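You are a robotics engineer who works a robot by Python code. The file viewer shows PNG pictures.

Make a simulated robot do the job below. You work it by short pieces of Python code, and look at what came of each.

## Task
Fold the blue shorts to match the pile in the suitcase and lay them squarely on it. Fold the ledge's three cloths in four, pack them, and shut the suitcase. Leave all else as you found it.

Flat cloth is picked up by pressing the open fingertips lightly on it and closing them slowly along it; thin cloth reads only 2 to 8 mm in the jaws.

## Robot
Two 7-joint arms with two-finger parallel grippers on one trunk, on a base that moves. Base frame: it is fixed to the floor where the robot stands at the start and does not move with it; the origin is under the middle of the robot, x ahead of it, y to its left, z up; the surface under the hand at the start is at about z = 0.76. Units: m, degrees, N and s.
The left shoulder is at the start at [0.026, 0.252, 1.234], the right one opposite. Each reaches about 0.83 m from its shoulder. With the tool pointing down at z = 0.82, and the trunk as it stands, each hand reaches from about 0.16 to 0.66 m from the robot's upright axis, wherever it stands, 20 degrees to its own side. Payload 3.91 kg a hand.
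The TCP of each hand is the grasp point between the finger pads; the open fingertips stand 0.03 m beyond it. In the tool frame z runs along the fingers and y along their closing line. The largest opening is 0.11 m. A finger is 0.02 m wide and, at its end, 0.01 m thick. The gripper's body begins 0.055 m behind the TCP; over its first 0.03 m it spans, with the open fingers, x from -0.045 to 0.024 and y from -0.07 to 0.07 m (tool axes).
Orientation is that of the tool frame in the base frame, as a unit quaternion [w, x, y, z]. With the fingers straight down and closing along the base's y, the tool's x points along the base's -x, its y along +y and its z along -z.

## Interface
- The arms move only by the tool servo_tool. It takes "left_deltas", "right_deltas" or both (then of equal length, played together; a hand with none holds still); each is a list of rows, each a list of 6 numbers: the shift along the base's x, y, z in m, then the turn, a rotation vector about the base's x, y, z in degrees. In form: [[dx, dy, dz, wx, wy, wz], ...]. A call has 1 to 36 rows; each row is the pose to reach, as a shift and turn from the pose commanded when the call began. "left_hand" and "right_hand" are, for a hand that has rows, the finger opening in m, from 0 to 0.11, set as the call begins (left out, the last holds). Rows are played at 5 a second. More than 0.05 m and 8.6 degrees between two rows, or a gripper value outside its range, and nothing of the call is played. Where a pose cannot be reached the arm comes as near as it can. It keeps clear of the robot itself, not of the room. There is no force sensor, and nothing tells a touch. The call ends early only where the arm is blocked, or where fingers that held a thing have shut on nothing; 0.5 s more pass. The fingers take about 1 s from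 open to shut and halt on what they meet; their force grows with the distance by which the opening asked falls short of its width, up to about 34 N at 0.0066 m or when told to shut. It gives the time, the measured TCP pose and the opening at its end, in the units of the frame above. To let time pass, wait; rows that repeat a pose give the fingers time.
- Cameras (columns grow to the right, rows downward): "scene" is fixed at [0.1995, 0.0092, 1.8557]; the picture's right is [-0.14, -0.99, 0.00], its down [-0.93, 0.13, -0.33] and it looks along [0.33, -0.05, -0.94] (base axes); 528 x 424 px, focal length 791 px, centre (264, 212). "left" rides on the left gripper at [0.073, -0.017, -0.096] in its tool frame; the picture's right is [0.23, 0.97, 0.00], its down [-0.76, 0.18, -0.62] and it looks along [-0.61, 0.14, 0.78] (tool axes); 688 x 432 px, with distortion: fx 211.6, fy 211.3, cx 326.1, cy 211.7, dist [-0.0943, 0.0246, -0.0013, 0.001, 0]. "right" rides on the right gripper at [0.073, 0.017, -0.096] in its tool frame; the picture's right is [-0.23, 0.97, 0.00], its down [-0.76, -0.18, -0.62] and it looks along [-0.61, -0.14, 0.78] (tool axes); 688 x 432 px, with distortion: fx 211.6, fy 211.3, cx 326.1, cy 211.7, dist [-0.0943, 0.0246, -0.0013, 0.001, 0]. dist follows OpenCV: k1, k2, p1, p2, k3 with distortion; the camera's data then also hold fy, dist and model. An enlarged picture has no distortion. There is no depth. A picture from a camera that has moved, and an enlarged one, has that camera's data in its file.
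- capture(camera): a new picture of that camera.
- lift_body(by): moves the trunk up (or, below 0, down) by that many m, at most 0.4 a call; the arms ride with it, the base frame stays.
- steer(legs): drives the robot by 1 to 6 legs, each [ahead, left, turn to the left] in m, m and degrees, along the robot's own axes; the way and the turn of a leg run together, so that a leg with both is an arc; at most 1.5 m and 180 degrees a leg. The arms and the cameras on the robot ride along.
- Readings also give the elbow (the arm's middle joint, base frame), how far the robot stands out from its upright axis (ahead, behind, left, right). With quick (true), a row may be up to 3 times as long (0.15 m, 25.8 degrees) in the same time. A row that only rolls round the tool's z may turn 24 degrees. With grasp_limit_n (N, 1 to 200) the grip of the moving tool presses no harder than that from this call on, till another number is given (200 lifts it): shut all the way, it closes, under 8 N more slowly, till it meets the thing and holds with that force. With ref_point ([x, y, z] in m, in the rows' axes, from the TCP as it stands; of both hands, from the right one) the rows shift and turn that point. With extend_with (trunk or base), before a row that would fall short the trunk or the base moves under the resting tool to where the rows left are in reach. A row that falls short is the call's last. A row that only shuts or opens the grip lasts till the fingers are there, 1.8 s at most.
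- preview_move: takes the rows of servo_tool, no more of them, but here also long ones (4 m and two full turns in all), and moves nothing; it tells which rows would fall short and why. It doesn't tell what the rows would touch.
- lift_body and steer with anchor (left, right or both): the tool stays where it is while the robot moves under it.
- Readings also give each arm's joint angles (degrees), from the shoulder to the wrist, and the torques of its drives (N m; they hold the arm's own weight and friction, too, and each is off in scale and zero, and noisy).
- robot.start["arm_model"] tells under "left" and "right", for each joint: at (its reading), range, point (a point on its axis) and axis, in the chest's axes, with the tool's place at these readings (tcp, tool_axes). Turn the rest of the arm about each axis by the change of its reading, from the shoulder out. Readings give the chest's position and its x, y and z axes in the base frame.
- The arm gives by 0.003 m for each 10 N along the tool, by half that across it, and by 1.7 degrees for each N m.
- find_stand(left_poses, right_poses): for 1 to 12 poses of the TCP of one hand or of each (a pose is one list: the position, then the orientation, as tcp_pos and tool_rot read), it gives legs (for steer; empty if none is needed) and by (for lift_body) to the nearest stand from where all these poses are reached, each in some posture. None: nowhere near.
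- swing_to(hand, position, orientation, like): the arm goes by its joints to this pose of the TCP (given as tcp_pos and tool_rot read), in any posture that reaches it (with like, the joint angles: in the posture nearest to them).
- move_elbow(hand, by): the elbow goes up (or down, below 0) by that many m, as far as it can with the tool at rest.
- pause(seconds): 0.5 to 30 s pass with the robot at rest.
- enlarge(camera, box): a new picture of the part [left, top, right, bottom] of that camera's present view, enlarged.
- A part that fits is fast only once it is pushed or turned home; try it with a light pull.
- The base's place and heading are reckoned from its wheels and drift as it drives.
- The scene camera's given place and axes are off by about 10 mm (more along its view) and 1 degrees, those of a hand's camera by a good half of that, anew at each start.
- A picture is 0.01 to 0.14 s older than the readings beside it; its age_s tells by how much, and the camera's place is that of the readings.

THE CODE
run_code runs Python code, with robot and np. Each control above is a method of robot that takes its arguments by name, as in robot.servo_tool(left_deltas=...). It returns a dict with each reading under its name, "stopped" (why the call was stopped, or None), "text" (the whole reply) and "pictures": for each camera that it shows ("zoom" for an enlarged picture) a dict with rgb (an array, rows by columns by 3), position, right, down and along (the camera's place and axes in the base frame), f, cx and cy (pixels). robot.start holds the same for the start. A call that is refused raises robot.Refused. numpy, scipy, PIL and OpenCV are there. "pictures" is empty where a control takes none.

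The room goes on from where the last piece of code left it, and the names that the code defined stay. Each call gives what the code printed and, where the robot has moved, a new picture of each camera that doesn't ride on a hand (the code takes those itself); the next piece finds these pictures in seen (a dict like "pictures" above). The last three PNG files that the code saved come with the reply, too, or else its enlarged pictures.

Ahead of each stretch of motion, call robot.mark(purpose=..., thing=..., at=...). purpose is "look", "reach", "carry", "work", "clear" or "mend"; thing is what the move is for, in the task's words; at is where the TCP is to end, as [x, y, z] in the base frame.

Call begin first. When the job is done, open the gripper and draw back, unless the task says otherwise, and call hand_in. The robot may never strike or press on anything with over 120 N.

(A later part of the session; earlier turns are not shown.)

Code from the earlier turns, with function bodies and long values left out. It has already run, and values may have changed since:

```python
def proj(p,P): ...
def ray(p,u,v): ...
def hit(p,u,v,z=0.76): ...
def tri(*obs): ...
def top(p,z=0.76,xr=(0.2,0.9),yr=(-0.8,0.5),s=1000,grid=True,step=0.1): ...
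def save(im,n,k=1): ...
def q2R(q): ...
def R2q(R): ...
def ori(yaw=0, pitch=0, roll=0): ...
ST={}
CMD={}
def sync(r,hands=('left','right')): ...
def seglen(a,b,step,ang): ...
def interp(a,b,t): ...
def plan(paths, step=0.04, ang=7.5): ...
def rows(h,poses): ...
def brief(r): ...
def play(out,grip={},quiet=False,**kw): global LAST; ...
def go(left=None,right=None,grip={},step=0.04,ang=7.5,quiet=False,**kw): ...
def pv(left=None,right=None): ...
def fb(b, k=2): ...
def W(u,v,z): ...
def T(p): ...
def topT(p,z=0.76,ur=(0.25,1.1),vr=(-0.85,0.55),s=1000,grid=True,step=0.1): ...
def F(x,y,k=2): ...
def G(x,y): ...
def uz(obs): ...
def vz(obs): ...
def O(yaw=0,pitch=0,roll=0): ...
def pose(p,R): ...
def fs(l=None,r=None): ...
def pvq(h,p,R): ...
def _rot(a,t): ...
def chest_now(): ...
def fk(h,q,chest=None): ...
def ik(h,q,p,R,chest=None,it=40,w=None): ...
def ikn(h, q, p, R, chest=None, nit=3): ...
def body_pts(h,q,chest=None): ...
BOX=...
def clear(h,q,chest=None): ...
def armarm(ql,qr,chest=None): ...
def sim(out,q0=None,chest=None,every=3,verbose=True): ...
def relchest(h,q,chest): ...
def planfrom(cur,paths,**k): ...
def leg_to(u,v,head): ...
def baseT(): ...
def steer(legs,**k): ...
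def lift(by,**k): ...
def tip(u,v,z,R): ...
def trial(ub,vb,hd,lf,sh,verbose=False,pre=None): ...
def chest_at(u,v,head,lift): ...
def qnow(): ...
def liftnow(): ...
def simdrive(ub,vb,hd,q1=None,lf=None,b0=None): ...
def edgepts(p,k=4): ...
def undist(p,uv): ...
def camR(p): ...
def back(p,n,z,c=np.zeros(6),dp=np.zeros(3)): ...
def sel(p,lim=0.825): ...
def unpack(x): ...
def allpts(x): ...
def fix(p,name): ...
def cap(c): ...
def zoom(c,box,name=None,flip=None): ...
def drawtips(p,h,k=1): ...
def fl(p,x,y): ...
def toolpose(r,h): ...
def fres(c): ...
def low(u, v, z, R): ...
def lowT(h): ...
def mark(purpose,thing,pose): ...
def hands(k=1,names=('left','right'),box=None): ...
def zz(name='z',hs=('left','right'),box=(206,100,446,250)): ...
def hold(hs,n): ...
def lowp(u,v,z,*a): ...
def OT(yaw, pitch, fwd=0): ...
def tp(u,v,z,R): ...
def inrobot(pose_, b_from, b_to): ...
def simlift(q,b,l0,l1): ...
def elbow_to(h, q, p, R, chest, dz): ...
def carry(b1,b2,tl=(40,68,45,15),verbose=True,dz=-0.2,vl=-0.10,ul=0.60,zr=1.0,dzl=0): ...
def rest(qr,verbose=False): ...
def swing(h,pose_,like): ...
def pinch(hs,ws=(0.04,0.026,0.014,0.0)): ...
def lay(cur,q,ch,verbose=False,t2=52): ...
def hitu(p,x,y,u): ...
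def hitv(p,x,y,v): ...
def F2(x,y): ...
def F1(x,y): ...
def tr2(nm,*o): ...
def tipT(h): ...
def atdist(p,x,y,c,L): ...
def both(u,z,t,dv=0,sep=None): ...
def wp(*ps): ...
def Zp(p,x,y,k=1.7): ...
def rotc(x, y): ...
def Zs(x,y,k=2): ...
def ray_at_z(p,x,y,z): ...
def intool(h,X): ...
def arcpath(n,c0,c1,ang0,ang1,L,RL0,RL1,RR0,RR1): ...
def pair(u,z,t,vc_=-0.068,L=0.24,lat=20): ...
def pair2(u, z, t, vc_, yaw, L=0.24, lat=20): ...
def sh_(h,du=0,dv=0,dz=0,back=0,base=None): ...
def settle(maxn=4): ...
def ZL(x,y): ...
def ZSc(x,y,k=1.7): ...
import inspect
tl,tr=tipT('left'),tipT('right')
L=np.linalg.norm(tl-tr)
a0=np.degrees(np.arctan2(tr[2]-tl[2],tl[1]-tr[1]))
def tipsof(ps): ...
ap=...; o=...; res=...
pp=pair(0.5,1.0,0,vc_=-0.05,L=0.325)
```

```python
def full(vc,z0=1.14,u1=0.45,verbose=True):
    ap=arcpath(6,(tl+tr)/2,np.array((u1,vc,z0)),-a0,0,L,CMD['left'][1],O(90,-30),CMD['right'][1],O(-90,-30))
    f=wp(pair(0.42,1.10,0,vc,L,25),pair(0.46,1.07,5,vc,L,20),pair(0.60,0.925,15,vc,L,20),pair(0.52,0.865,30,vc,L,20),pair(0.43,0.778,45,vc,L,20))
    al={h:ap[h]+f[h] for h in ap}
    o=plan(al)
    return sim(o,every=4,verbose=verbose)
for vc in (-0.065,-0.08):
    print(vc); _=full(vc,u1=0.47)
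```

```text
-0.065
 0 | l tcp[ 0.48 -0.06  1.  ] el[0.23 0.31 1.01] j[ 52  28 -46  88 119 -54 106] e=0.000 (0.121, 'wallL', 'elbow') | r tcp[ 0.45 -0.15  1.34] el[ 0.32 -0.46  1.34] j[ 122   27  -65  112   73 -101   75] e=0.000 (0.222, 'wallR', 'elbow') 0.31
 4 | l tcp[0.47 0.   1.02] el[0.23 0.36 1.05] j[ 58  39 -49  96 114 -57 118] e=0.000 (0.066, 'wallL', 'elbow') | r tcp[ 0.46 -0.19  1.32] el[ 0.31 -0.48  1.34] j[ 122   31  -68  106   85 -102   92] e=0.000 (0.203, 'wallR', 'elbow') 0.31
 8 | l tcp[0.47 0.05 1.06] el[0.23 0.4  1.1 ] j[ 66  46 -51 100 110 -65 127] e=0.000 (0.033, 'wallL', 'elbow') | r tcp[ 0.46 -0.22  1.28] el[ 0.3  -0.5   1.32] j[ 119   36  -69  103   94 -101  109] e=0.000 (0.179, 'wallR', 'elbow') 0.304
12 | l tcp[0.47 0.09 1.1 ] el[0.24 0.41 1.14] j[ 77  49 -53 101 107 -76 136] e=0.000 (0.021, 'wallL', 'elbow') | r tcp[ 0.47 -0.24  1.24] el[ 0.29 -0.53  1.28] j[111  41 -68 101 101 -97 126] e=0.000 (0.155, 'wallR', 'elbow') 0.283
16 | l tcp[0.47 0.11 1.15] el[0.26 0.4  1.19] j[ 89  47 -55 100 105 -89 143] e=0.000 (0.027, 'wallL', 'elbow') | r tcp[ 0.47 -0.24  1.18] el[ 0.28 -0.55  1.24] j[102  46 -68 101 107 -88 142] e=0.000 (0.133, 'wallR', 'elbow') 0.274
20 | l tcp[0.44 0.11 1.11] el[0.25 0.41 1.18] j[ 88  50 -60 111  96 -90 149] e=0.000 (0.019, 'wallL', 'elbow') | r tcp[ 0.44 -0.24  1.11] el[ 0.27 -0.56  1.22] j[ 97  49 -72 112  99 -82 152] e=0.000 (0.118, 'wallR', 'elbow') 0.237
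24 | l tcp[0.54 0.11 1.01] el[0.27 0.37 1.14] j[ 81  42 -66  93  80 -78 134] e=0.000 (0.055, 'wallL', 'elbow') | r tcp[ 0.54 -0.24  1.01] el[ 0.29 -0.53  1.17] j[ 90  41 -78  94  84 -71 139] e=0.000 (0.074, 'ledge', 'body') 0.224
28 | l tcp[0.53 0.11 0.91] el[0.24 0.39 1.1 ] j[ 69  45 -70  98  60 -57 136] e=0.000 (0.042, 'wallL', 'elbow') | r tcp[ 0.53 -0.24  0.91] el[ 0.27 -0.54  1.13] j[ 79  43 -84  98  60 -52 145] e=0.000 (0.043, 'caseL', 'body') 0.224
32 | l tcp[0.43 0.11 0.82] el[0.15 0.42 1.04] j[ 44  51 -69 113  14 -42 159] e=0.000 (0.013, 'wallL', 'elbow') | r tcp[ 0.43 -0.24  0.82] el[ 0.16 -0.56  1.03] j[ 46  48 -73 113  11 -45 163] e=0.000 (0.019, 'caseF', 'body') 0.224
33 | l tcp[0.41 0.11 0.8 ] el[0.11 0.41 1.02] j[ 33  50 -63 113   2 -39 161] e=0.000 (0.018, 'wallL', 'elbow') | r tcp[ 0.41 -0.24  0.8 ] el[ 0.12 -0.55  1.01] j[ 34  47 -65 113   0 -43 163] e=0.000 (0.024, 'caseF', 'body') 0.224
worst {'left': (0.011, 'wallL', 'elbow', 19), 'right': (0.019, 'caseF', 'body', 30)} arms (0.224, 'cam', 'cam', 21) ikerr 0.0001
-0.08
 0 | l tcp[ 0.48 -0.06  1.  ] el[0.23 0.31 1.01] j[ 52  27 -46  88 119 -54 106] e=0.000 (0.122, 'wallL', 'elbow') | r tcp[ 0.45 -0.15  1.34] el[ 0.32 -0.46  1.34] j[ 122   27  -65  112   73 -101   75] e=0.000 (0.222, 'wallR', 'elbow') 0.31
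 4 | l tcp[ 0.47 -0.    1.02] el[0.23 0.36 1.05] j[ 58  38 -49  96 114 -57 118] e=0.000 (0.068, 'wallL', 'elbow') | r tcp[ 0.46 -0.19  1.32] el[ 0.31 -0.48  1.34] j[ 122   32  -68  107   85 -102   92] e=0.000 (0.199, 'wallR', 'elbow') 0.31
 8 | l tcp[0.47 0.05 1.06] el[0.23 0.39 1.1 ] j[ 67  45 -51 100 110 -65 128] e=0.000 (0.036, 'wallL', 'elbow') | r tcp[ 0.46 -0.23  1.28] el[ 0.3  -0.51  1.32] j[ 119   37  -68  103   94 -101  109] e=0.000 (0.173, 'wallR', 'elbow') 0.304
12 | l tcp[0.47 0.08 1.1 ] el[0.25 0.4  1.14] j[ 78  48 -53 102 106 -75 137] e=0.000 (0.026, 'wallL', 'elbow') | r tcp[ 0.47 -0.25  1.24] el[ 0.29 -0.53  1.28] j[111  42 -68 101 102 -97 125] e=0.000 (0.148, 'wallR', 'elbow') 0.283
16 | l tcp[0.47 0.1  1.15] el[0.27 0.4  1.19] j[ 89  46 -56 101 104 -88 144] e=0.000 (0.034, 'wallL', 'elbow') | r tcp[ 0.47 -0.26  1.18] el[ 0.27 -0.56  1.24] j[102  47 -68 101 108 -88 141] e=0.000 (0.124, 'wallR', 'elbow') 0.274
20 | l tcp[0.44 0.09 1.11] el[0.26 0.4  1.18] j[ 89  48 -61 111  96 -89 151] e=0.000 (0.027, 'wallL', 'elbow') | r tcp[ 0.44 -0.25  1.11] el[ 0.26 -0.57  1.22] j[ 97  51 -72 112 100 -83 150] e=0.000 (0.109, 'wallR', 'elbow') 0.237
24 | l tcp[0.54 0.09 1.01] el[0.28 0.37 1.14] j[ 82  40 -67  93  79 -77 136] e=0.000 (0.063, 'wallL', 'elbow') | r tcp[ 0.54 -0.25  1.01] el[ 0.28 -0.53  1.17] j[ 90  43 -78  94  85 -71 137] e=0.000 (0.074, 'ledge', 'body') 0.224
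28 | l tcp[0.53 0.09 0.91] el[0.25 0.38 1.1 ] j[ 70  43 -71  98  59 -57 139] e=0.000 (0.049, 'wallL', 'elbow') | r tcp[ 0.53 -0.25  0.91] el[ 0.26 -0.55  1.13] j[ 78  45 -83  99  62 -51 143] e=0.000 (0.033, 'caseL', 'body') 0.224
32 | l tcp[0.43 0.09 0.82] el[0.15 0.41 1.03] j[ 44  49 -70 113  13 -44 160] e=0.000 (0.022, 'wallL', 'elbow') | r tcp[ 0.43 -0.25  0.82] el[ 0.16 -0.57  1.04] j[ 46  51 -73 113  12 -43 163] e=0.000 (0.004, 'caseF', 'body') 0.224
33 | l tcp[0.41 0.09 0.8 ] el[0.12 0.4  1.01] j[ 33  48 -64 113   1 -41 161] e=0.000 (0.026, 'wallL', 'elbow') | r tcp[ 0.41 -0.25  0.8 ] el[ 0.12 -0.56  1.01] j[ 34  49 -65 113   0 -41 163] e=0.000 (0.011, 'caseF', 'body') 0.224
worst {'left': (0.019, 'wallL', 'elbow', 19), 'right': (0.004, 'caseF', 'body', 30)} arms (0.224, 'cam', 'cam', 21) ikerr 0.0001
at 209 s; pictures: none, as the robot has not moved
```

```python
print(ST.keys() if isinstance(ST,dict) else ST)
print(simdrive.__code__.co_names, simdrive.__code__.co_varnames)
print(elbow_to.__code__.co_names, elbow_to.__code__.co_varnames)
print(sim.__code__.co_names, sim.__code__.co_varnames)
print({k:ST[k] for k in ST if k not in ('pictures','text')})
```

```text
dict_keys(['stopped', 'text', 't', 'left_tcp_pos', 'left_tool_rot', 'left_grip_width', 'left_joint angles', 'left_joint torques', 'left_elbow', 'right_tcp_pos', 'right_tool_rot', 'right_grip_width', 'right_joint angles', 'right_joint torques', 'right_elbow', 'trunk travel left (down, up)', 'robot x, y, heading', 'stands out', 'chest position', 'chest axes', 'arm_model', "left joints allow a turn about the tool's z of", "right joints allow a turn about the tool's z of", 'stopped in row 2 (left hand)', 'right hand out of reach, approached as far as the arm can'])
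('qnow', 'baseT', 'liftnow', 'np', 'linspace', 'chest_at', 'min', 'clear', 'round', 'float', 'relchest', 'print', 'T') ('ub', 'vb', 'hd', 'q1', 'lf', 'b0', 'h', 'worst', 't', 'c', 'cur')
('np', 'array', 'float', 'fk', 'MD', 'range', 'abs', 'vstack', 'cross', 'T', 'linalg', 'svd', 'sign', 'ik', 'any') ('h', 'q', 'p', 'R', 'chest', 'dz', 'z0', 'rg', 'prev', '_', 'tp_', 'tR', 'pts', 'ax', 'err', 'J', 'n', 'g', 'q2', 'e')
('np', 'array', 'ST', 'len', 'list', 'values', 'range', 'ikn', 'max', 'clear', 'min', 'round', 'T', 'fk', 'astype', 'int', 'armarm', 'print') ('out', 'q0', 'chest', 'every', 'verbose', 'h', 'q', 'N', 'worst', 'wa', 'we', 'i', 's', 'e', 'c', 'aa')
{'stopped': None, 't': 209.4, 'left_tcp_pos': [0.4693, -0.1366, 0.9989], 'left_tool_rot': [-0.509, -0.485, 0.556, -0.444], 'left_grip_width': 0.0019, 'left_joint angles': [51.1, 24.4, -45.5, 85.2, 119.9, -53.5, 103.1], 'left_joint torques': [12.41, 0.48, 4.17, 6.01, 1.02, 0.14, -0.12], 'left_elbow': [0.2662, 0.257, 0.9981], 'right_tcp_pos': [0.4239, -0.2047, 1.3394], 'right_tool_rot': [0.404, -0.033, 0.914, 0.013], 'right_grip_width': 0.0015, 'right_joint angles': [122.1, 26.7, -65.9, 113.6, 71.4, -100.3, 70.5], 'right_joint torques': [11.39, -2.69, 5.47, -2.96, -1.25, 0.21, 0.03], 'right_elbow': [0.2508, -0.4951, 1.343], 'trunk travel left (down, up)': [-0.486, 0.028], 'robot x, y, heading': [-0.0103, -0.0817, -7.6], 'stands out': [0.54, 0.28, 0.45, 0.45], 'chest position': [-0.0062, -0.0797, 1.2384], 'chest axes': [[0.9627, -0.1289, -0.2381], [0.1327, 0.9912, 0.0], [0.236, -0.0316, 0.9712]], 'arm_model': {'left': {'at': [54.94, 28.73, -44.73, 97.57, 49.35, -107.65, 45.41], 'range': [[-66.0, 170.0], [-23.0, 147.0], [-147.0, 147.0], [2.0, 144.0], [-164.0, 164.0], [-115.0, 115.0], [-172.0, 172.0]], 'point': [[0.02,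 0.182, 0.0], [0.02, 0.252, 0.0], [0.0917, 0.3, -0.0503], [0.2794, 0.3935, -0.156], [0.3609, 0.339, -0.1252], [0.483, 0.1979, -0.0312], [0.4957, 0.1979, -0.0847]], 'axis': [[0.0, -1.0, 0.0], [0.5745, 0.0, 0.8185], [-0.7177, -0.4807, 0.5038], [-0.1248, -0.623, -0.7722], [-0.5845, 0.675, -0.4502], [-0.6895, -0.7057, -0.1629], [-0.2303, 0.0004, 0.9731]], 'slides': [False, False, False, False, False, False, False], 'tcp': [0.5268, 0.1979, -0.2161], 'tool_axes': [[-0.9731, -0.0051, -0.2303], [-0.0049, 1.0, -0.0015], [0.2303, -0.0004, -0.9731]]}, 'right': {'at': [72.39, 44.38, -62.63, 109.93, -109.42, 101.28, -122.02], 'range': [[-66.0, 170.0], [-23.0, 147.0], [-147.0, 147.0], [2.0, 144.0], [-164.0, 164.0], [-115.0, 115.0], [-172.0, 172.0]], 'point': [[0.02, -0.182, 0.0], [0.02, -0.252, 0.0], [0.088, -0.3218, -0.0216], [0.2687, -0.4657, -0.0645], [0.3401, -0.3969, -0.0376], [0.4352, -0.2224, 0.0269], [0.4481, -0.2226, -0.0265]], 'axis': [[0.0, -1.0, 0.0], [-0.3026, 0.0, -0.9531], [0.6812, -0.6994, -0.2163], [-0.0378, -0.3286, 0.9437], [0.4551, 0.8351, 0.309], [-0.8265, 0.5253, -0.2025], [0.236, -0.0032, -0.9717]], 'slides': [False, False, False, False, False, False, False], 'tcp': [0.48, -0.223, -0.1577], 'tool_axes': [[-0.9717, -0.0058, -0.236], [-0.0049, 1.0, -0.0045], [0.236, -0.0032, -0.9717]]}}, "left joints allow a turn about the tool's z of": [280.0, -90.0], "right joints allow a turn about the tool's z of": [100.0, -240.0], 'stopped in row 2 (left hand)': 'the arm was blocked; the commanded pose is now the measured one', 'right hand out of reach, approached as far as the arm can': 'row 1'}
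at 209 s; pictures: none, as the robot has not moved
```

```python
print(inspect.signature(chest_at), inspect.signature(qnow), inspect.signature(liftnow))
ch=chest_at(*baseT(),0); print(ch, ST['chest position'])
q=qnow(); print(q)
def fullo(vc,z0=1.14,u1=0.47):
    ap=arcpath(6,(tl+tr)/2,np.array((u1,vc,z0)),-a0,0,L,CMD['left'][1],O(90,-30),CMD['right'][1],O(-90,-30))
    f=wp(pair(0.42,1.10,0,vc,L,25),pair(0.46,1.07,5,vc,L,20),pair(0.60,0.925,15,vc,L,20),pair(0.52,0.865,30,vc,L,20),pair(0.43,0.778,45,vc,L,20))
    return plan({h:ap[h]+f[h] for h in ap})
for dz in (-0.04,-0.08):
    try:
        q2=elbow_to('left',q['left'],CMD['left'][0],CMD['left'][1],ch,dz)
        print(dz,np.round(q2))
        _=sim(fullo(-0.045),q0={'left':q2,'right':q['right']},every=6)
    except Exception as e:
        import traceback; traceback.print_exc()
```

```text
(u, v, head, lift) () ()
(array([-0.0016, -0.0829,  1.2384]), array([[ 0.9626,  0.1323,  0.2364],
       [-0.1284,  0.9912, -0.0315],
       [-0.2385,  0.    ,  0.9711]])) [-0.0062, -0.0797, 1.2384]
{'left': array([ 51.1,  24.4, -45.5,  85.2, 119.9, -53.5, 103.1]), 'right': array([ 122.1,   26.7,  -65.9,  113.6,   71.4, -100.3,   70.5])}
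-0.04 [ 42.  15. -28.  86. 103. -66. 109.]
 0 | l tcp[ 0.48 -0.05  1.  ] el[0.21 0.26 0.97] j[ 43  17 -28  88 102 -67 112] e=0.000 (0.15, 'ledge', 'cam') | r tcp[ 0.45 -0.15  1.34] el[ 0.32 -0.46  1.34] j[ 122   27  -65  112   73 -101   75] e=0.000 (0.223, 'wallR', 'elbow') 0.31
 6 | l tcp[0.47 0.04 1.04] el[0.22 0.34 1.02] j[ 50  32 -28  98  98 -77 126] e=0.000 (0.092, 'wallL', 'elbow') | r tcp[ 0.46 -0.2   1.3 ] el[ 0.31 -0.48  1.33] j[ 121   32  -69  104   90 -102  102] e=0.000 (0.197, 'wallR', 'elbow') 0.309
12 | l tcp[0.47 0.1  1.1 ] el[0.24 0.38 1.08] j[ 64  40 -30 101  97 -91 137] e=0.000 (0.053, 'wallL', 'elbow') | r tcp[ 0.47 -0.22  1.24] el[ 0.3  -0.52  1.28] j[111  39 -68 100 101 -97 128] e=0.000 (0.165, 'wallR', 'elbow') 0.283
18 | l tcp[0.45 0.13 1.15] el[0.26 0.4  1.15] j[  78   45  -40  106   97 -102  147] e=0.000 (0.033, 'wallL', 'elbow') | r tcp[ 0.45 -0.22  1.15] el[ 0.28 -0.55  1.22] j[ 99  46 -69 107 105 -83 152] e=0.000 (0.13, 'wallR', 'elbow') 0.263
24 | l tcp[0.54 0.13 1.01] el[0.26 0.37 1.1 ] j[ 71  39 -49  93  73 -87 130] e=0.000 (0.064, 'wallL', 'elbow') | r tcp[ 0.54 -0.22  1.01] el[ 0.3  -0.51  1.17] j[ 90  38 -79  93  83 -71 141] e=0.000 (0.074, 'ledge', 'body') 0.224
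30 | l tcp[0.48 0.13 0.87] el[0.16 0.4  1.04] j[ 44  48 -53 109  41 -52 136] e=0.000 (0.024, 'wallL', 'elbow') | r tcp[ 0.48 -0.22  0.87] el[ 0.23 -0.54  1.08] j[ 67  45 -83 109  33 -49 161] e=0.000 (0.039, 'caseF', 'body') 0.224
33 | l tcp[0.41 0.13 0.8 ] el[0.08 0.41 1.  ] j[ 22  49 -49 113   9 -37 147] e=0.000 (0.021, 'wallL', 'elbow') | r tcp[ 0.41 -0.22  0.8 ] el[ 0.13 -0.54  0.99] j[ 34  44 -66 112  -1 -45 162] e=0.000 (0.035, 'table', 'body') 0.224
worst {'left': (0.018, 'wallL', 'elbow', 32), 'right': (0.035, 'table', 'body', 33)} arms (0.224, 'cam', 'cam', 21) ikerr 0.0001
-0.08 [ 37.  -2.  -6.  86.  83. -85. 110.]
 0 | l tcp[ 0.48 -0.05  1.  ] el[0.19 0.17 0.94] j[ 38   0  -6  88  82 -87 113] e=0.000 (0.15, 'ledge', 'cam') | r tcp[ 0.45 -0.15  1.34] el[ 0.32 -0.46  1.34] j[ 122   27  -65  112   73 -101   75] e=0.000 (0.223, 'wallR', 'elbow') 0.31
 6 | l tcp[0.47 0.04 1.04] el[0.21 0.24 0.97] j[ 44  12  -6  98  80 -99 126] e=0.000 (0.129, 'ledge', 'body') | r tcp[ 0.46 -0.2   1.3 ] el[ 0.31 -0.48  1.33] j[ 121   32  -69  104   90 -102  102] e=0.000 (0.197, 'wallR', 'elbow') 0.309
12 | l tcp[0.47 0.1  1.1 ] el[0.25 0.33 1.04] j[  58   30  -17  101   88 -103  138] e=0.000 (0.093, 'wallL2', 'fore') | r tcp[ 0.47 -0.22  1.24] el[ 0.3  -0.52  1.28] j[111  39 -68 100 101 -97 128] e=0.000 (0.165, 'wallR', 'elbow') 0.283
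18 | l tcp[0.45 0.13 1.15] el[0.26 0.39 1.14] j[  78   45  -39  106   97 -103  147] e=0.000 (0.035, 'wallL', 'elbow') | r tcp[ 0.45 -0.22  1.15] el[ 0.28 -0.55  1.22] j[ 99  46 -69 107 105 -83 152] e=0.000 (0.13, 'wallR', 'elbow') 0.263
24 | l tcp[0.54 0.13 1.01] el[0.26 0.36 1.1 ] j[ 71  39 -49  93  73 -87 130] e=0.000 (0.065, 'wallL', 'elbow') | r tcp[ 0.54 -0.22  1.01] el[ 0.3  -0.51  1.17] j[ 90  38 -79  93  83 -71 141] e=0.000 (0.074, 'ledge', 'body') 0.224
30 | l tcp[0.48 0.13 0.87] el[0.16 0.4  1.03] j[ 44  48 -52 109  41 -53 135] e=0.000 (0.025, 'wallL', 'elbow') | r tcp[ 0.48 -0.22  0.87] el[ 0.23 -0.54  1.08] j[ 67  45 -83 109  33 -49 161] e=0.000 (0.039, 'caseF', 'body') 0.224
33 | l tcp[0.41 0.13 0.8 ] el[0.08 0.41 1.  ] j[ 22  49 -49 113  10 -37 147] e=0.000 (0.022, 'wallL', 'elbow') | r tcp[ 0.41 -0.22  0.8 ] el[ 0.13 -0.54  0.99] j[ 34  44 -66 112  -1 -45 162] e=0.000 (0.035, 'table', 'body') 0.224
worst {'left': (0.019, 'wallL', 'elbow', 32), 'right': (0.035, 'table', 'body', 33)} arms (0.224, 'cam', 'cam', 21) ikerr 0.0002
at 209 s; pictures: none, as the robot has not moved
```

```python
def Rmat(R): return R.as_matrix() if hasattr(R,'as_matrix') else R
def trybase(ub,vb,hd,vc,z0=1.14,u1=0.45,verbose=False,every=6):
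    b=baseT()
    du,dv=ub-b[0],vb-b[1]
    d=W(du,dv,0)-W(0,0,0)
    cur={h:(np.array(CMD[h][0])+d,CMD[h][1]) for h in ('left','right')}
    c0=(tl+tr)/2+np.array([du,dv,0])
    ap=arcpath(6,c0,np.array((u1,vc,z0)),-a0,0,L,CMD['left'][1],O(90,-30),CMD['right'][1],O(-90,-30))
    f=wp(pair(0.42,1.10,0,vc,L,25),pair(0.46,1.07,5,vc,L,20),pair(0.60,0.925,15,vc,L,20),pair(0.52,0.865,30,vc,L,20),pair(0.43,0.778,45,vc,L,20))
    o=planfrom(cur,{h:ap[h]+f[h] for h in ap})
    return sim(o,chest=chest_at(ub,vb,hd,0),every=every,verbose=verbose)
for ub,vb,vc in ((0,-0.14,-0.04),(-0.05,-0.082,-0.04),(-0.05,-0.14,-0.04),(-0.08,-0.14,-0.04),(-0.05,-0.17,-0.04)):
    print(ub,vb,vc); _=trybase(ub,vb,0.3,vc)
```

```text
0 -0.14 -0.04
worst {'left': (0.033, 'wallL', 'elbow', 19), 'right': (0.035, 'table', 'body', 33)} arms (0.224, 'cam', 'cam', 21) ikerr 0.0002
-0.05 -0.082 -0.04
worst {'left': (0.018, 'wallL', 'elbow', 32), 'right': (0.035, 'table', 'body', 33)} arms (0.224, 'cam', 'cam', 21) ikerr 0.0002
-0.05 -0.14 -0.04
worst {'left': (0.035, 'table', 'body', 33), 'right': (0.035, 'table', 'body', 33)} arms (0.224, 'cam', 'cam', 21) ikerr 0.0002
-0.08 -0.14 -0.04
worst {'left': (0.035, 'table', 'body', 33), 'right': (0.035, 'table', 'body', 33)} arms (0.224, 'cam', 'cam', 21) ikerr 0.0001
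-0.05 -0.17 -0.04
worst {'left': (0.035, 'table', 'body', 33), 'right': (0.035, 'table', 'body', 33)} arms (0.224, 'cam', 'cam', 21) ikerr 0.0002
at 209 s; pictures: none, as the robot has not moved
```

```python
P=hands(1.3)
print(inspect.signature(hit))
for px in ((228,332),(190,345),(270,205),(370,212)):
    x,y=F(px[0],px[1],1.3)
    print(px, np.round(hit(P['left'],x,y,0.0),3))
for ub,vb,vc in ((0,-0.17,-0.04),(-0.03,-0.16,-0.04)):
    print(ub,vb,vc); _=trybase(ub,vb,0.3,vc,verbose=True,every=8)
```

```text
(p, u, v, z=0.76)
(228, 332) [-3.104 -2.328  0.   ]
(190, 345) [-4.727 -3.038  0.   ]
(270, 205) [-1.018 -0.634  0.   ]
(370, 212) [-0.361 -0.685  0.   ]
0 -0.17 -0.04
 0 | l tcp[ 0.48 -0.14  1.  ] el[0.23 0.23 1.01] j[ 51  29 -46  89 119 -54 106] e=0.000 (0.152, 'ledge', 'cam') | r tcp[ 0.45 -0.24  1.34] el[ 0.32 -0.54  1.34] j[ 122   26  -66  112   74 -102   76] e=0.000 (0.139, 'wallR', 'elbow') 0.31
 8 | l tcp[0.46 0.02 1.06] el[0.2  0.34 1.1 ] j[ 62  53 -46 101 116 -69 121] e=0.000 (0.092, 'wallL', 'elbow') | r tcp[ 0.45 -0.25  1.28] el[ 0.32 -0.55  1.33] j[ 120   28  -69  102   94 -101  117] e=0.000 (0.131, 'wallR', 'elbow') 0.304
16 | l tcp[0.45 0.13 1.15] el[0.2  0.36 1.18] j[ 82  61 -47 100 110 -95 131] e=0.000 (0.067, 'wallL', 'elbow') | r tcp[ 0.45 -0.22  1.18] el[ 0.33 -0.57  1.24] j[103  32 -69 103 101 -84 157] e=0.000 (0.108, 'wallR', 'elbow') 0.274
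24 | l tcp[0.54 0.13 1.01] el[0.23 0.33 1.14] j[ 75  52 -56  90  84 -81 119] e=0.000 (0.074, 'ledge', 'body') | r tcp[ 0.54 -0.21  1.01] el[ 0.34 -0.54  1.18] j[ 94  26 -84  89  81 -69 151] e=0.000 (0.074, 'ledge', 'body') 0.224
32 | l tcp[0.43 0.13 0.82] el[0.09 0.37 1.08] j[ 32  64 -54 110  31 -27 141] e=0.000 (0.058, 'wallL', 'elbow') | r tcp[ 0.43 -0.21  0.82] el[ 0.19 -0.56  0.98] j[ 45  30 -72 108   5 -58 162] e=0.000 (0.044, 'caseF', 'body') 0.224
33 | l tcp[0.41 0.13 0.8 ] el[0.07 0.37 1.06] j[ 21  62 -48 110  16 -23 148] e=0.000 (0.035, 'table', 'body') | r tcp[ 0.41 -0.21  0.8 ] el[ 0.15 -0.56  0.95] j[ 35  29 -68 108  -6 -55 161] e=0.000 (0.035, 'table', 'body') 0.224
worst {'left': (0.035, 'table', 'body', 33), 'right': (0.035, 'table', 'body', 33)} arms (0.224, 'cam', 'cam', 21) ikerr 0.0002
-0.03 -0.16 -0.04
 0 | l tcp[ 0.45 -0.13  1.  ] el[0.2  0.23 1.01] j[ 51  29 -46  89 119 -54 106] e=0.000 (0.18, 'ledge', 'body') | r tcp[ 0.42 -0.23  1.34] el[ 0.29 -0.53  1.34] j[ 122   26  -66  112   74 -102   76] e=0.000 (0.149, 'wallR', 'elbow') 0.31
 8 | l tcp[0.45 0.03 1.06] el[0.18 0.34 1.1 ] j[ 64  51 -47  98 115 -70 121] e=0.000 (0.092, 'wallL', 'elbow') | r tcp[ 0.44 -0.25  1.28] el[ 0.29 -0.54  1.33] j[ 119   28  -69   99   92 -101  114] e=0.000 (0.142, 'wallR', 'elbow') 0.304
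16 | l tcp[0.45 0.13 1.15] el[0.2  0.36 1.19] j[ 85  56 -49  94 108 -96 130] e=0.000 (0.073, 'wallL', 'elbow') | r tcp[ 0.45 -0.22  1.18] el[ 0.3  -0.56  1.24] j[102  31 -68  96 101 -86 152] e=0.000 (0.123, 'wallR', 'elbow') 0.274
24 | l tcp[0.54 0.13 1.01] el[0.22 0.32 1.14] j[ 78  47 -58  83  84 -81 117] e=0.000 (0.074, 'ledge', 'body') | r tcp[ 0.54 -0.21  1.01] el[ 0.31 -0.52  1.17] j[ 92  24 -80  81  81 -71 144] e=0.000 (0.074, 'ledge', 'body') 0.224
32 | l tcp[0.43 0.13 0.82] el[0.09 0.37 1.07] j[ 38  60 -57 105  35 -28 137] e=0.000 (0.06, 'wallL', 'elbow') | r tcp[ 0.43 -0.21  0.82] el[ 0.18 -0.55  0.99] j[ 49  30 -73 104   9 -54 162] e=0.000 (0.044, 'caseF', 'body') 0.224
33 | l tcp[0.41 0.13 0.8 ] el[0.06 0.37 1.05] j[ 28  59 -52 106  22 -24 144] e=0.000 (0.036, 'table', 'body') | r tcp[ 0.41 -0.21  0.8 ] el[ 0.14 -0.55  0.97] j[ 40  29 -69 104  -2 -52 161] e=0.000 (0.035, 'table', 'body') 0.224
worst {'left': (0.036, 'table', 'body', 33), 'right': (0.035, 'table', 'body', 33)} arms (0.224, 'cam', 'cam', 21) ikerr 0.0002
at 209 s; pictures: hands.png
```

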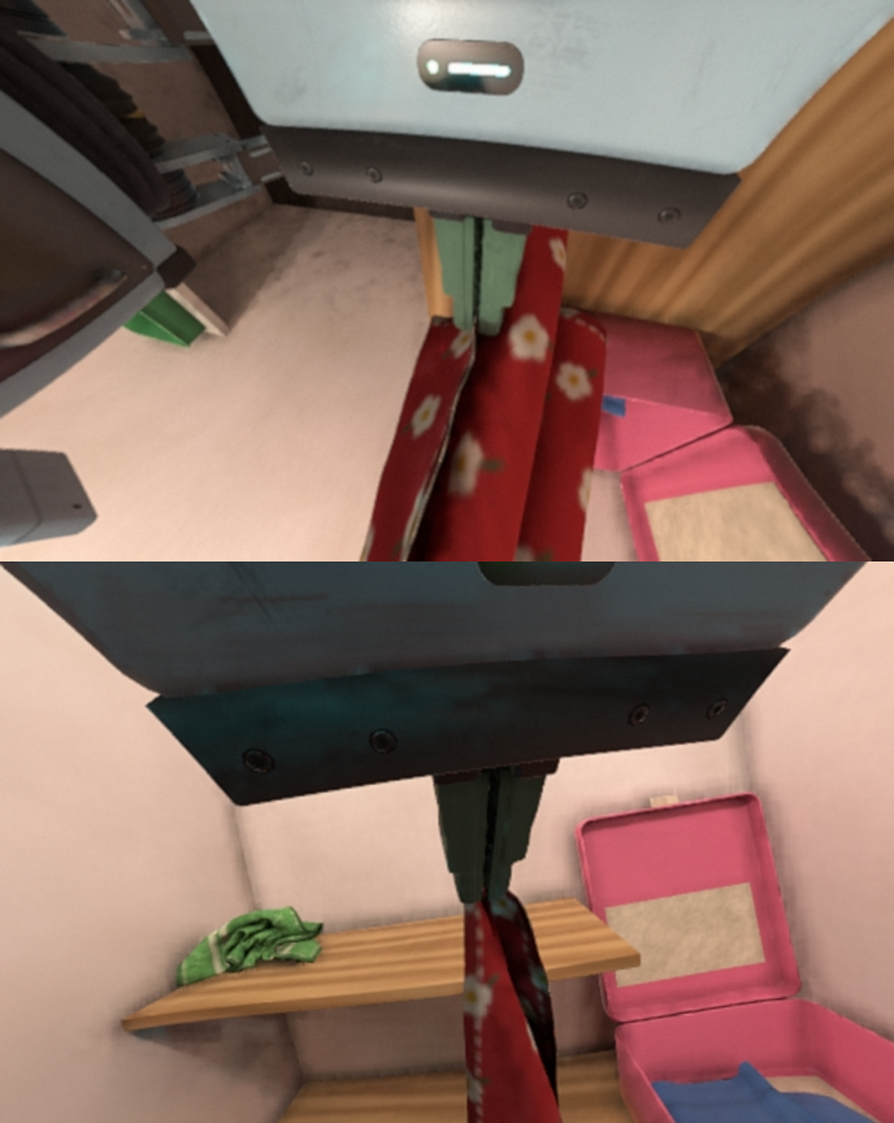

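```python
vc=-0.04
mark('work','red cloth, spread between the hands',pair(0.46,1.15,0,vc,L,30)['right'])
r=steer([leg_to(-0.01,-0.16,0.3)])
print(baseT(), tipT('left'), tipT('right'))
tl,tr=tipT('left'),tipT('right'); L=np.linalg.norm(tl-tr); a0=np.degrees(np.arctan2(tr[2]-tl[2],tl[1]-tr[1])); print(L,a0)
ap=arcpath(6,(tl+tr)/2,np.array((0.46,vc,1.15)),-a0,0,L,CMD['left'][1],O(90,-30),CMD['right'][1],O(-90,-30))
o=plan(ap); res=sim(o,verbose=False)
r=play(o)
P=hands(1.3)
```

```text
t=211.1 stop=None base=[-0.0338, -0.1519, -7.6] trunk=[-0.487, 0.028] chest=[-0.0278, -0.1557, 1.2385]
  left: tcp=[0.4479, -0.2123, 0.999] q=[-0.509, -0.485, 0.556, -0.444] w=0.0019 elbow=[0.245, 0.1821, 0.9978] j=[51.1, 24.4, -45.4, 85.2, 119.9, -53.5, 103.1] tq=[12.39, 0.31, 3.88, 5.54, 0.96, 0.17, -0.1]
  right: tcp=[0.402, -0.2807, 1.3391] q=[0.408, -0.031, 0.912, 0.015] w=0.0015 elbow=[0.229, -0.5711, 1.342] j=[122.0, 26.9, -65.9, 114.1, 71.0, -100.1, 70.9] tq=[11.76, -1.86, 5.87, -2.85, -1.2, 0.35, 0.07]
baseT [-0.0126 -0.1551  0.3   ]
[-0.0126 -0.1551  0.3   ] [ 0.4729 -0.1786  0.9964] [ 0.4586 -0.2182  1.3191]
0.3254749484791134 83.01481842426985
worst {'left': (0.069, 'wallL', 'elbow', 14), 'right': (0.12, 'wallR', 'elbow', 17)} arms (0.273, 'cam', 'cam', 16) ikerr 0.0
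t=215.3 stop=None base=[-0.0339, -0.1522, -7.6] trunk=[-0.487, 0.028] chest=[-0.0279, -0.1554, 1.2386]
  left: tcp=[0.4745, 0.0738, 1.176] q=[-0.195, -0.635, 0.728, -0.171] w=0.0019 elbow=[0.2632, 0.3229, 1.196] j=[87.7, 55.3, -48.1, 94.1, 107.1, -100.2, 131.8] tq=[11.83, 4.53, 5.4, 1.53, 0.38, 0.24, -0.1]
  right: tcp=[0.4257, -0.2786, 1.1762] q=[-0.173, 0.729, 0.633, 0.196] w=0.0015 elbow=[0.232, -0.599, 1.231] j=[101.1, 32.1, -68.0, 97.2, 102.8, -83.1, 156.8] tq=[14.35, -0.95, 6.4, 0.38, -0.01, 0.27, 0.16]
at 216 s; pictures: scene, hands.png
```

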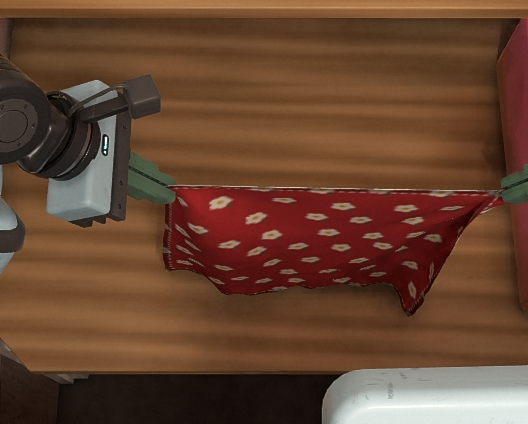

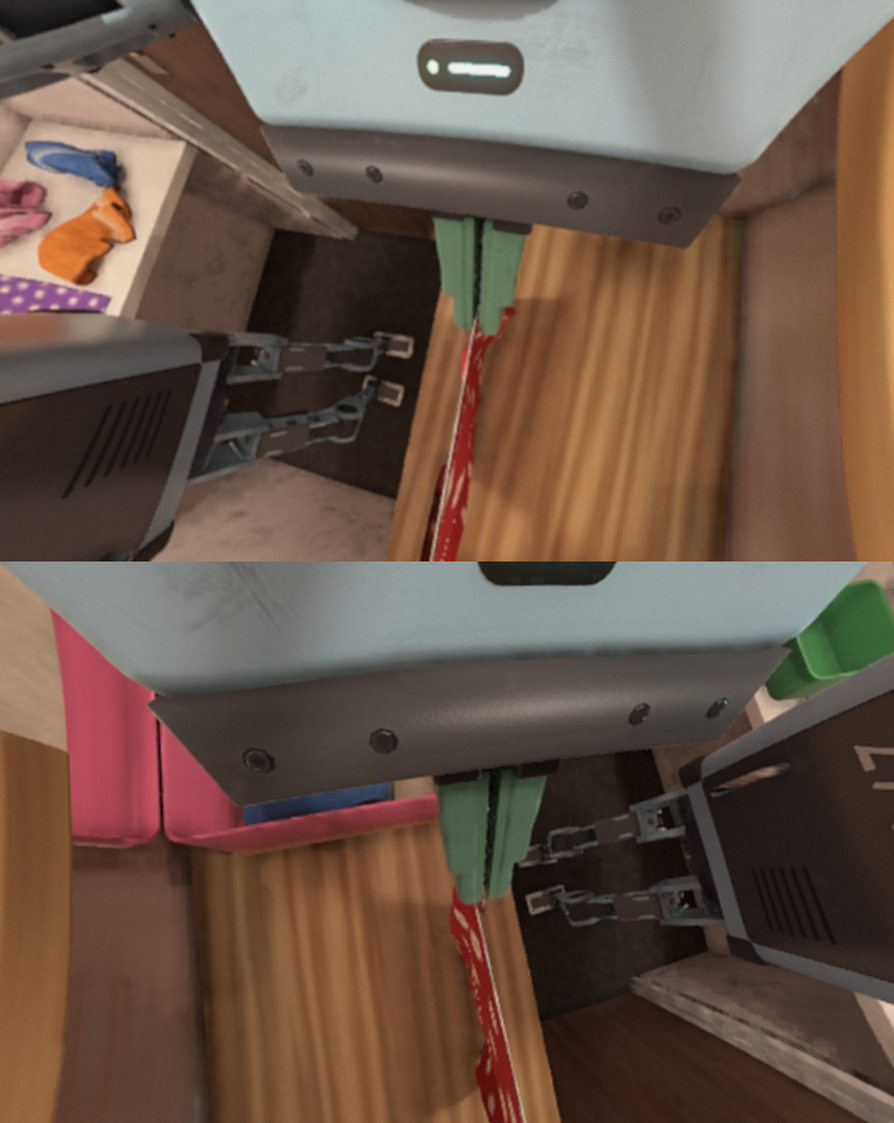

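```python
ZS=zoom('scene',(140,110,528,380),None); save(ZS['rgb'],'zs',2)
ZL_=zoom('left',(270,90,400,230),None); print(ZL_['rgb'].shape, ZS['rgb'].shape)
save(ZL_['rgb'][::-1,::-1],'zl',1.5)
ZR_=zoom('right',(260,40,400,200),None); save(ZR_['rgb'][::-1,::-1],'zr',1.5); print(ZR_['rgb'].shape)
```

```text
(433, 688, 3) (424, 528, 3)
(433, 688, 3)
at 217 s; pictures: zs.png, zl.png, zr.png
```

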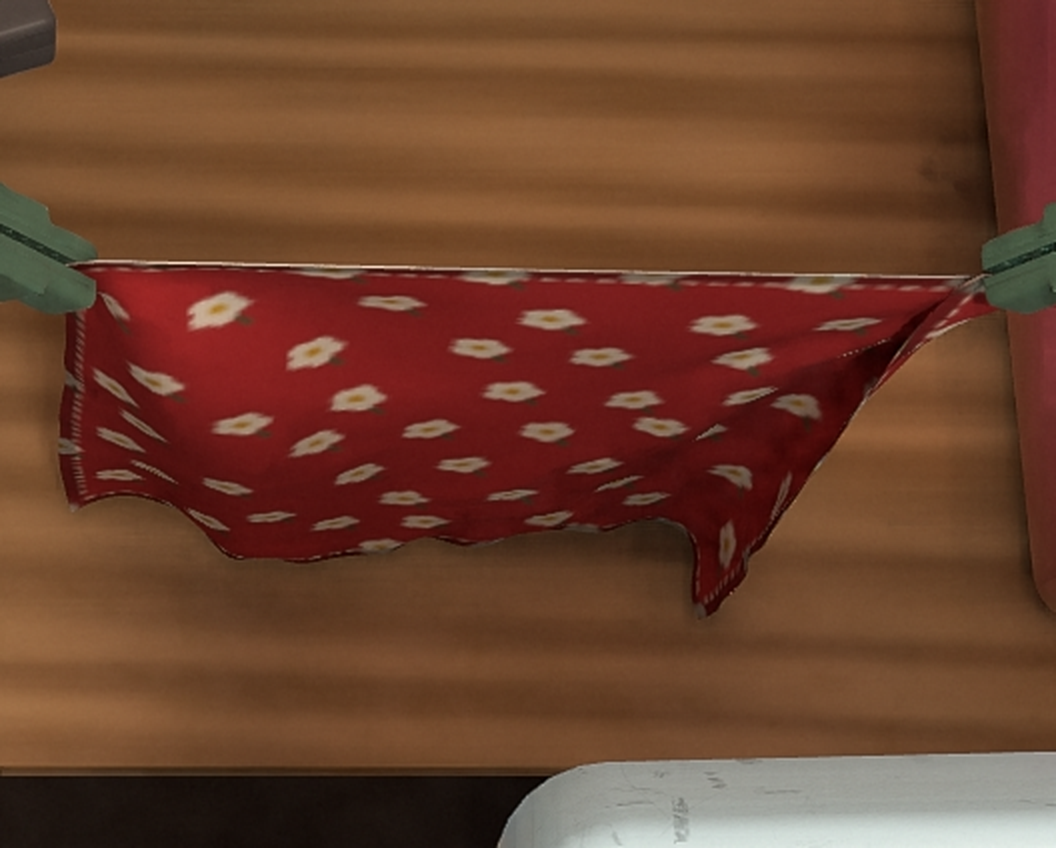

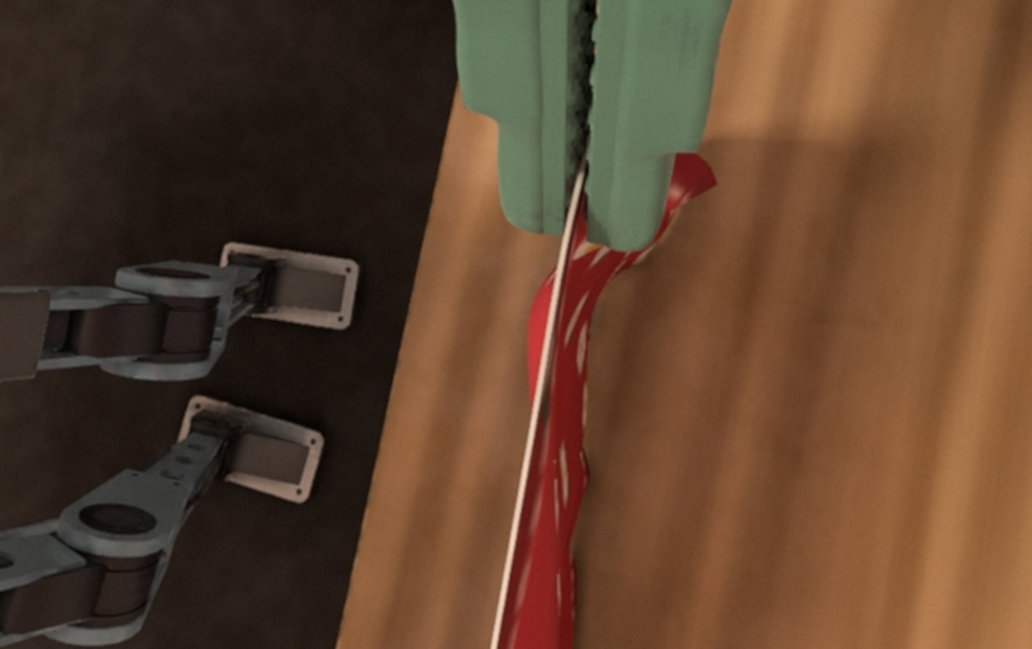

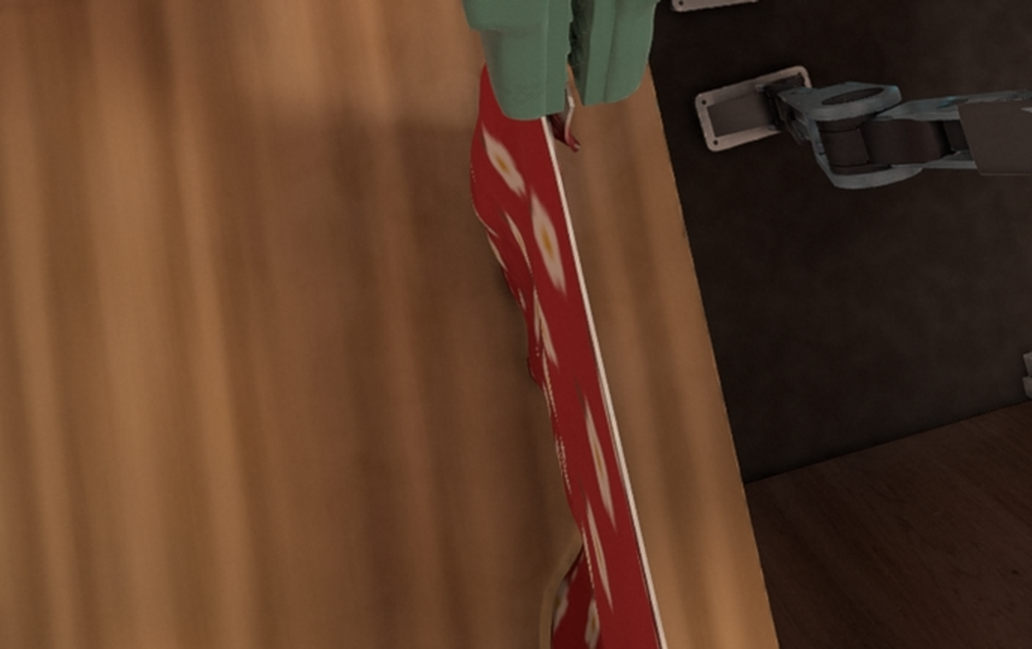

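```python
A=tr2('BL',(ZS,*Zs(72,511,2)),(ZL_,*Zp(ZL_,716,184,1.5)))
B=tr2('BR',(ZS,*Zs(706,616,2)),(ZR_,*Zp(ZR_,577,150,1.5)))
for px in ((72,511),(130,492),(240,559),(400,548),(560,528),(650,518),(690,540),(700,610),(748,555)):
    print(px,np.round(hit(ZS,*Zs(*px,2),0.80),3))
for px in ((78,265),(985,278),(1003,312)):
    print(px,np.round(hit(ZS,*Zs(*px,2),1.15),3))
print(tipT('left'),tipT('right'))
```

```text
BL [0.4955 0.168  0.6795] 0.0099
BR [ 0.4084 -0.1489  0.819 ] 0.0024
(72, 511) [0.481 0.098 0.8  ]
(130, 492) [0.487 0.068 0.8  ]
(240, 559) [0.445 0.017 0.8  ]
(400, 548) [ 0.44  -0.063  0.8  ]
(560, 528) [ 0.44  -0.145  0.8  ]
(650, 518) [ 0.438 -0.191  0.8  ]
(690, 540) [ 0.425 -0.209  0.8  ]
(700, 610) [ 0.389 -0.207  0.8  ]
(748, 555) [ 0.413 -0.236  0.8  ]
(78, 265) [0.478 0.058 1.15 ]
(985, 278) [ 0.431 -0.257  1.15 ]
(1003, 312) [ 0.417 -0.261  1.15 ]
[0.4599 0.1233 1.15  ] [ 0.4599 -0.2023  1.1503]
at 217 s; pictures: none, as the robot has not moved
```

```python
for z in (0.80,0.82):
  for px in ((72,511),(130,492),(240,559),(400,548),(560,528),(650,518),(690,540),(700,610),(748,555)):
    print(px,np.round(T(hit(ZS,*Zs(*px,2),z)),3))
for px in ((78,265),(985,278),(1003,312)):
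    print(px,np.round(T(hit(ZS,*Zs(*px,2),1.15)),3))
for px in ((716,184),(700,158),(678,153)):
    print(px,[np.round(T(hit(ZL_,*Zp(ZL_,*px,1.5),z)),3) for z in (0.78,0.80,0.82)])
# middle of the bottom edge seen from left and right cameras
for px in ((585,480),(575,600)):
    print(px,[np.round(T(hit(ZL_,*Zp(ZL_,*px,1.5),z)),3) for z in (0.78,0.80,0.82)])
for px in ((530,370),(500,270),(474,200)):
    print(px,[np.round(T(hit(ZR_,*Zp(ZR_,*px,1.5),z)),3) for z in (0.78,0.80,0.82)])
```

```text
(72, 511) [0.463 0.163 0.8  ]
(130, 492) [0.473 0.134 0.8  ]
(240, 559) [0.439 0.078 0.8  ]
(400, 548) [ 0.445 -0.002  0.8  ]
(560, 528) [ 0.455 -0.083  0.8  ]
(650, 518) [ 0.461 -0.129  0.8  ]
(690, 540) [ 0.449 -0.148  0.8  ]
(700, 610) [ 0.414 -0.151  0.8  ]
(748, 555) [ 0.442 -0.177  0.8  ]
(72, 511) [0.458 0.161 0.82 ]
(130, 492) [0.468 0.132 0.82 ]
(240, 559) [0.434 0.077 0.82 ]
(400, 548) [ 0.44  -0.001  0.82 ]
(560, 528) [ 0.45  -0.081  0.82 ]
(650, 518) [ 0.456 -0.125  0.82 ]
(690, 540) [ 0.445 -0.145  0.82 ]
(700, 610) [ 0.41  -0.148  0.82 ]
(748, 555) [ 0.437 -0.173  0.82 ]
(78, 265) [0.466 0.123 1.15 ]
(985, 278) [ 0.462 -0.196  1.15 ]
(1003, 312) [ 0.449 -0.201  1.15 ]
(716, 184) [array([0.494, 0.152, 0.78 ]), array([0.493, 0.15 , 0.8  ]), array([0.492, 0.149, 0.82 ])]
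(700, 158) [array([0.483, 0.164, 0.78 ]), array([0.483, 0.162, 0.8  ]), array([0.482, 0.16 , 0.82 ])]
(678, 153) [array([0.471, 0.164, 0.78 ]), array([0.471, 0.162, 0.8  ]), array([0.471, 0.161, 0.82 ])]
(585, 480) [array([ 0.454, -0.013,  0.78 ]), array([ 0.455, -0.008,  0.8  ]), array([ 0.456, -0.003,  0.82 ])]
(575, 600) [array([ 0.461, -0.071,  0.78 ]), array([ 0.461, -0.064,  0.8  ]), array([ 0.461, -0.056,  0.82 ])]
(530, 370) [array([ 0.458, -0.024,  0.78 ]), array([ 0.459, -0.031,  0.8  ]), array([ 0.46 , -0.038,  0.82 ])]
(500, 270) [array([ 0.465, -0.084,  0.78 ]), array([ 0.465, -0.088,  0.8  ]), array([ 0.466, -0.093,  0.82 ])]
(474, 200) [array([ 0.472, -0.127,  0.78 ]), array([ 0.472, -0.13 ,  0.8  ]), array([ 0.473, -0.133,  0.82 ])]
at 217 s; pictures: none, as the robot has not moved
```

```python
from scipy.spatial.transform import Rotation as Rot
print(type(CMD['right'][1]))
def rollz(R,deg):
    if hasattr(R,'as_matrix'): return R*Rot.from_euler('z',deg,degrees=True)
    return R@Rot.from_euler('z',deg,degrees=True).as_matrix()
def pairr(u,z,t,vc_,L_,lat,rr=0,rl=0):
    p=pair(u,z,t,vc_,L_,lat)
    return {'left':tp(u,vc_+L_/2,z,rollz(p['left'][1],rl)),'right':tp(u,vc_-L_/2,z,rollz(p['right'][1],rr))}
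pa=pairr(0.39,1.118,0,vc,L,20,-60)
print(np.round(Rmat(pa['right'][1]),2))
o=plan(wp(pa,pairr(0.40,1.092,0,vc,L,20,-60),pairr(0.45,1.072,3,vc,L,20,-60),pairr(0.52,1.01,8,vc,L,20,-60),pairr(0.60,0.93,15,vc,L,20,-60),pairr(0.52,0.865,30,vc,L,20,-45),pairr(0.43,0.778,45,vc,L,20,-30)))
_=sim(o,every=3)
```

```text
<class 'scipy.spatial.transform._rotation.Rotation'>
[[-0.79  0.61  0.05]
 [ 0.58  0.74  0.34]
 [ 0.17  0.3  -0.94]]
 0 | l tcp[0.45 0.14 1.17] el[0.21 0.36 1.2 ] j[  87   56  -48   96  107 -100  133] e=0.000 (0.07, 'wallL', 'elbow') | r tcp[ 0.45 -0.22  1.17] el[ 0.31 -0.56  1.23] j[101  32 -68  99 102 -84 151] e=0.000 (0.12, 'wallR', 'elbow') 0.269
 3 | l tcp[0.43 0.14 1.16] el[0.2  0.37 1.2 ] j[  86   59  -49  103  106 -100  136] e=0.000 (0.06, 'wallL', 'elbow') | r tcp[ 0.43 -0.22  1.16] el[ 0.31 -0.56  1.23] j[100  32 -68 103 101 -86 136] e=0.000 (0.12, 'wallR', 'elbow') 0.256
 6 | l tcp[0.41 0.13 1.15] el[0.19 0.38 1.2 ] j[  85   62  -49  109  105 -100  139] e=0.000 (0.052, 'wallL', 'elbow') | r tcp[ 0.41 -0.21  1.15] el[ 0.31 -0.56  1.23] j[100  32 -69 108  99 -88 121] e=0.000 (0.121, 'wallR', 'elbow') 0.253
 9 | l tcp[0.4  0.13 1.12] el[0.18 0.38 1.19] j[ 82  63 -51 112 102 -97 139] e=0.000 (0.048, 'wallL', 'elbow') | r tcp[ 0.4  -0.21  1.12] el[ 0.31 -0.56  1.21] j[ 98  32 -71 111  95 -87 109] e=0.000 (0.12, 'wallR', 'elbow') 0.254
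12 | l tcp[0.47 0.13 1.08] el[0.21 0.36 1.17] j[ 80  56 -54 100  92 -92 130] e=0.000 (0.072, 'wallL', 'elbow') | r tcp[ 0.47 -0.21  1.08] el[ 0.32 -0.55  1.19] j[ 95  29 -74  99  87 -82  97] e=0.000 (0.135, 'wallR', 'elbow') 0.254
15 | l tcp[0.54 0.13 1.01] el[0.23 0.33 1.14] j[ 77  48 -57  86  84 -82 119] e=0.000 (0.071, 'ledge', 'body') | r tcp[ 0.54 -0.21  1.01] el[ 0.32 -0.52  1.16] j[ 90  25 -77  85  79 -73  86] e=0.000 (0.081, 'ledge', 'body') 0.254
18 | l tcp[0.56 0.13 0.93] el[0.22 0.32 1.11] j[ 69  47 -58  83  76 -65 113] e=0.000 (0.105, 'ledge', 'body') | r tcp[ 0.56 -0.21  0.93] el[ 0.31 -0.52  1.13] j[ 83  25 -81  82  66 -59  90] e=0.000 (0.064, 'caseL', 'body') 0.252
21 | l tcp[0.48 0.13 0.87] el[0.14 0.37 1.09] j[ 50  59 -59 104  55 -41 127] e=0.000 (0.061, 'wallL', 'elbow') | r tcp[ 0.48 -0.21  0.87] el[ 0.26 -0.56  1.06] j[ 69  32 -84 102  30 -55 124] e=0.000 (0.022, 'caseF', 'body') 0.238
24 | l tcp[0.41 0.13 0.8 ] el[0.06 0.37 1.05] j[ 24  60 -51 108  18 -24 146] e=0.000 (0.036, 'table', 'body') | r tcp[ 0.41 -0.21  0.8 ] el[ 0.19 -0.56  0.99] j[ 49  33 -83 107  -4 -53 145] e=0.000 (0.038, 'table', 'body') 0.229
worst {'left': (0.036, 'table', 'body', 24), 'right': (0.022, 'caseF', 'body', 21)} arms (0.229, 'cam', 'cam', 24) ikerr 0.0002
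at 217 s; pictures: none, as the robot has not moved
```

```python
mark('work','red cloth, first fold',pa['right'])
r=play(plan(wp(pa)),quiet=True)
ZS=zoom('scene',(140,160,528,424),None); save(ZS['rgb'],'zs',2)
P=hands(1.3)
```

```text
at 221 s; pictures: scene, zs.png, hands.png
```

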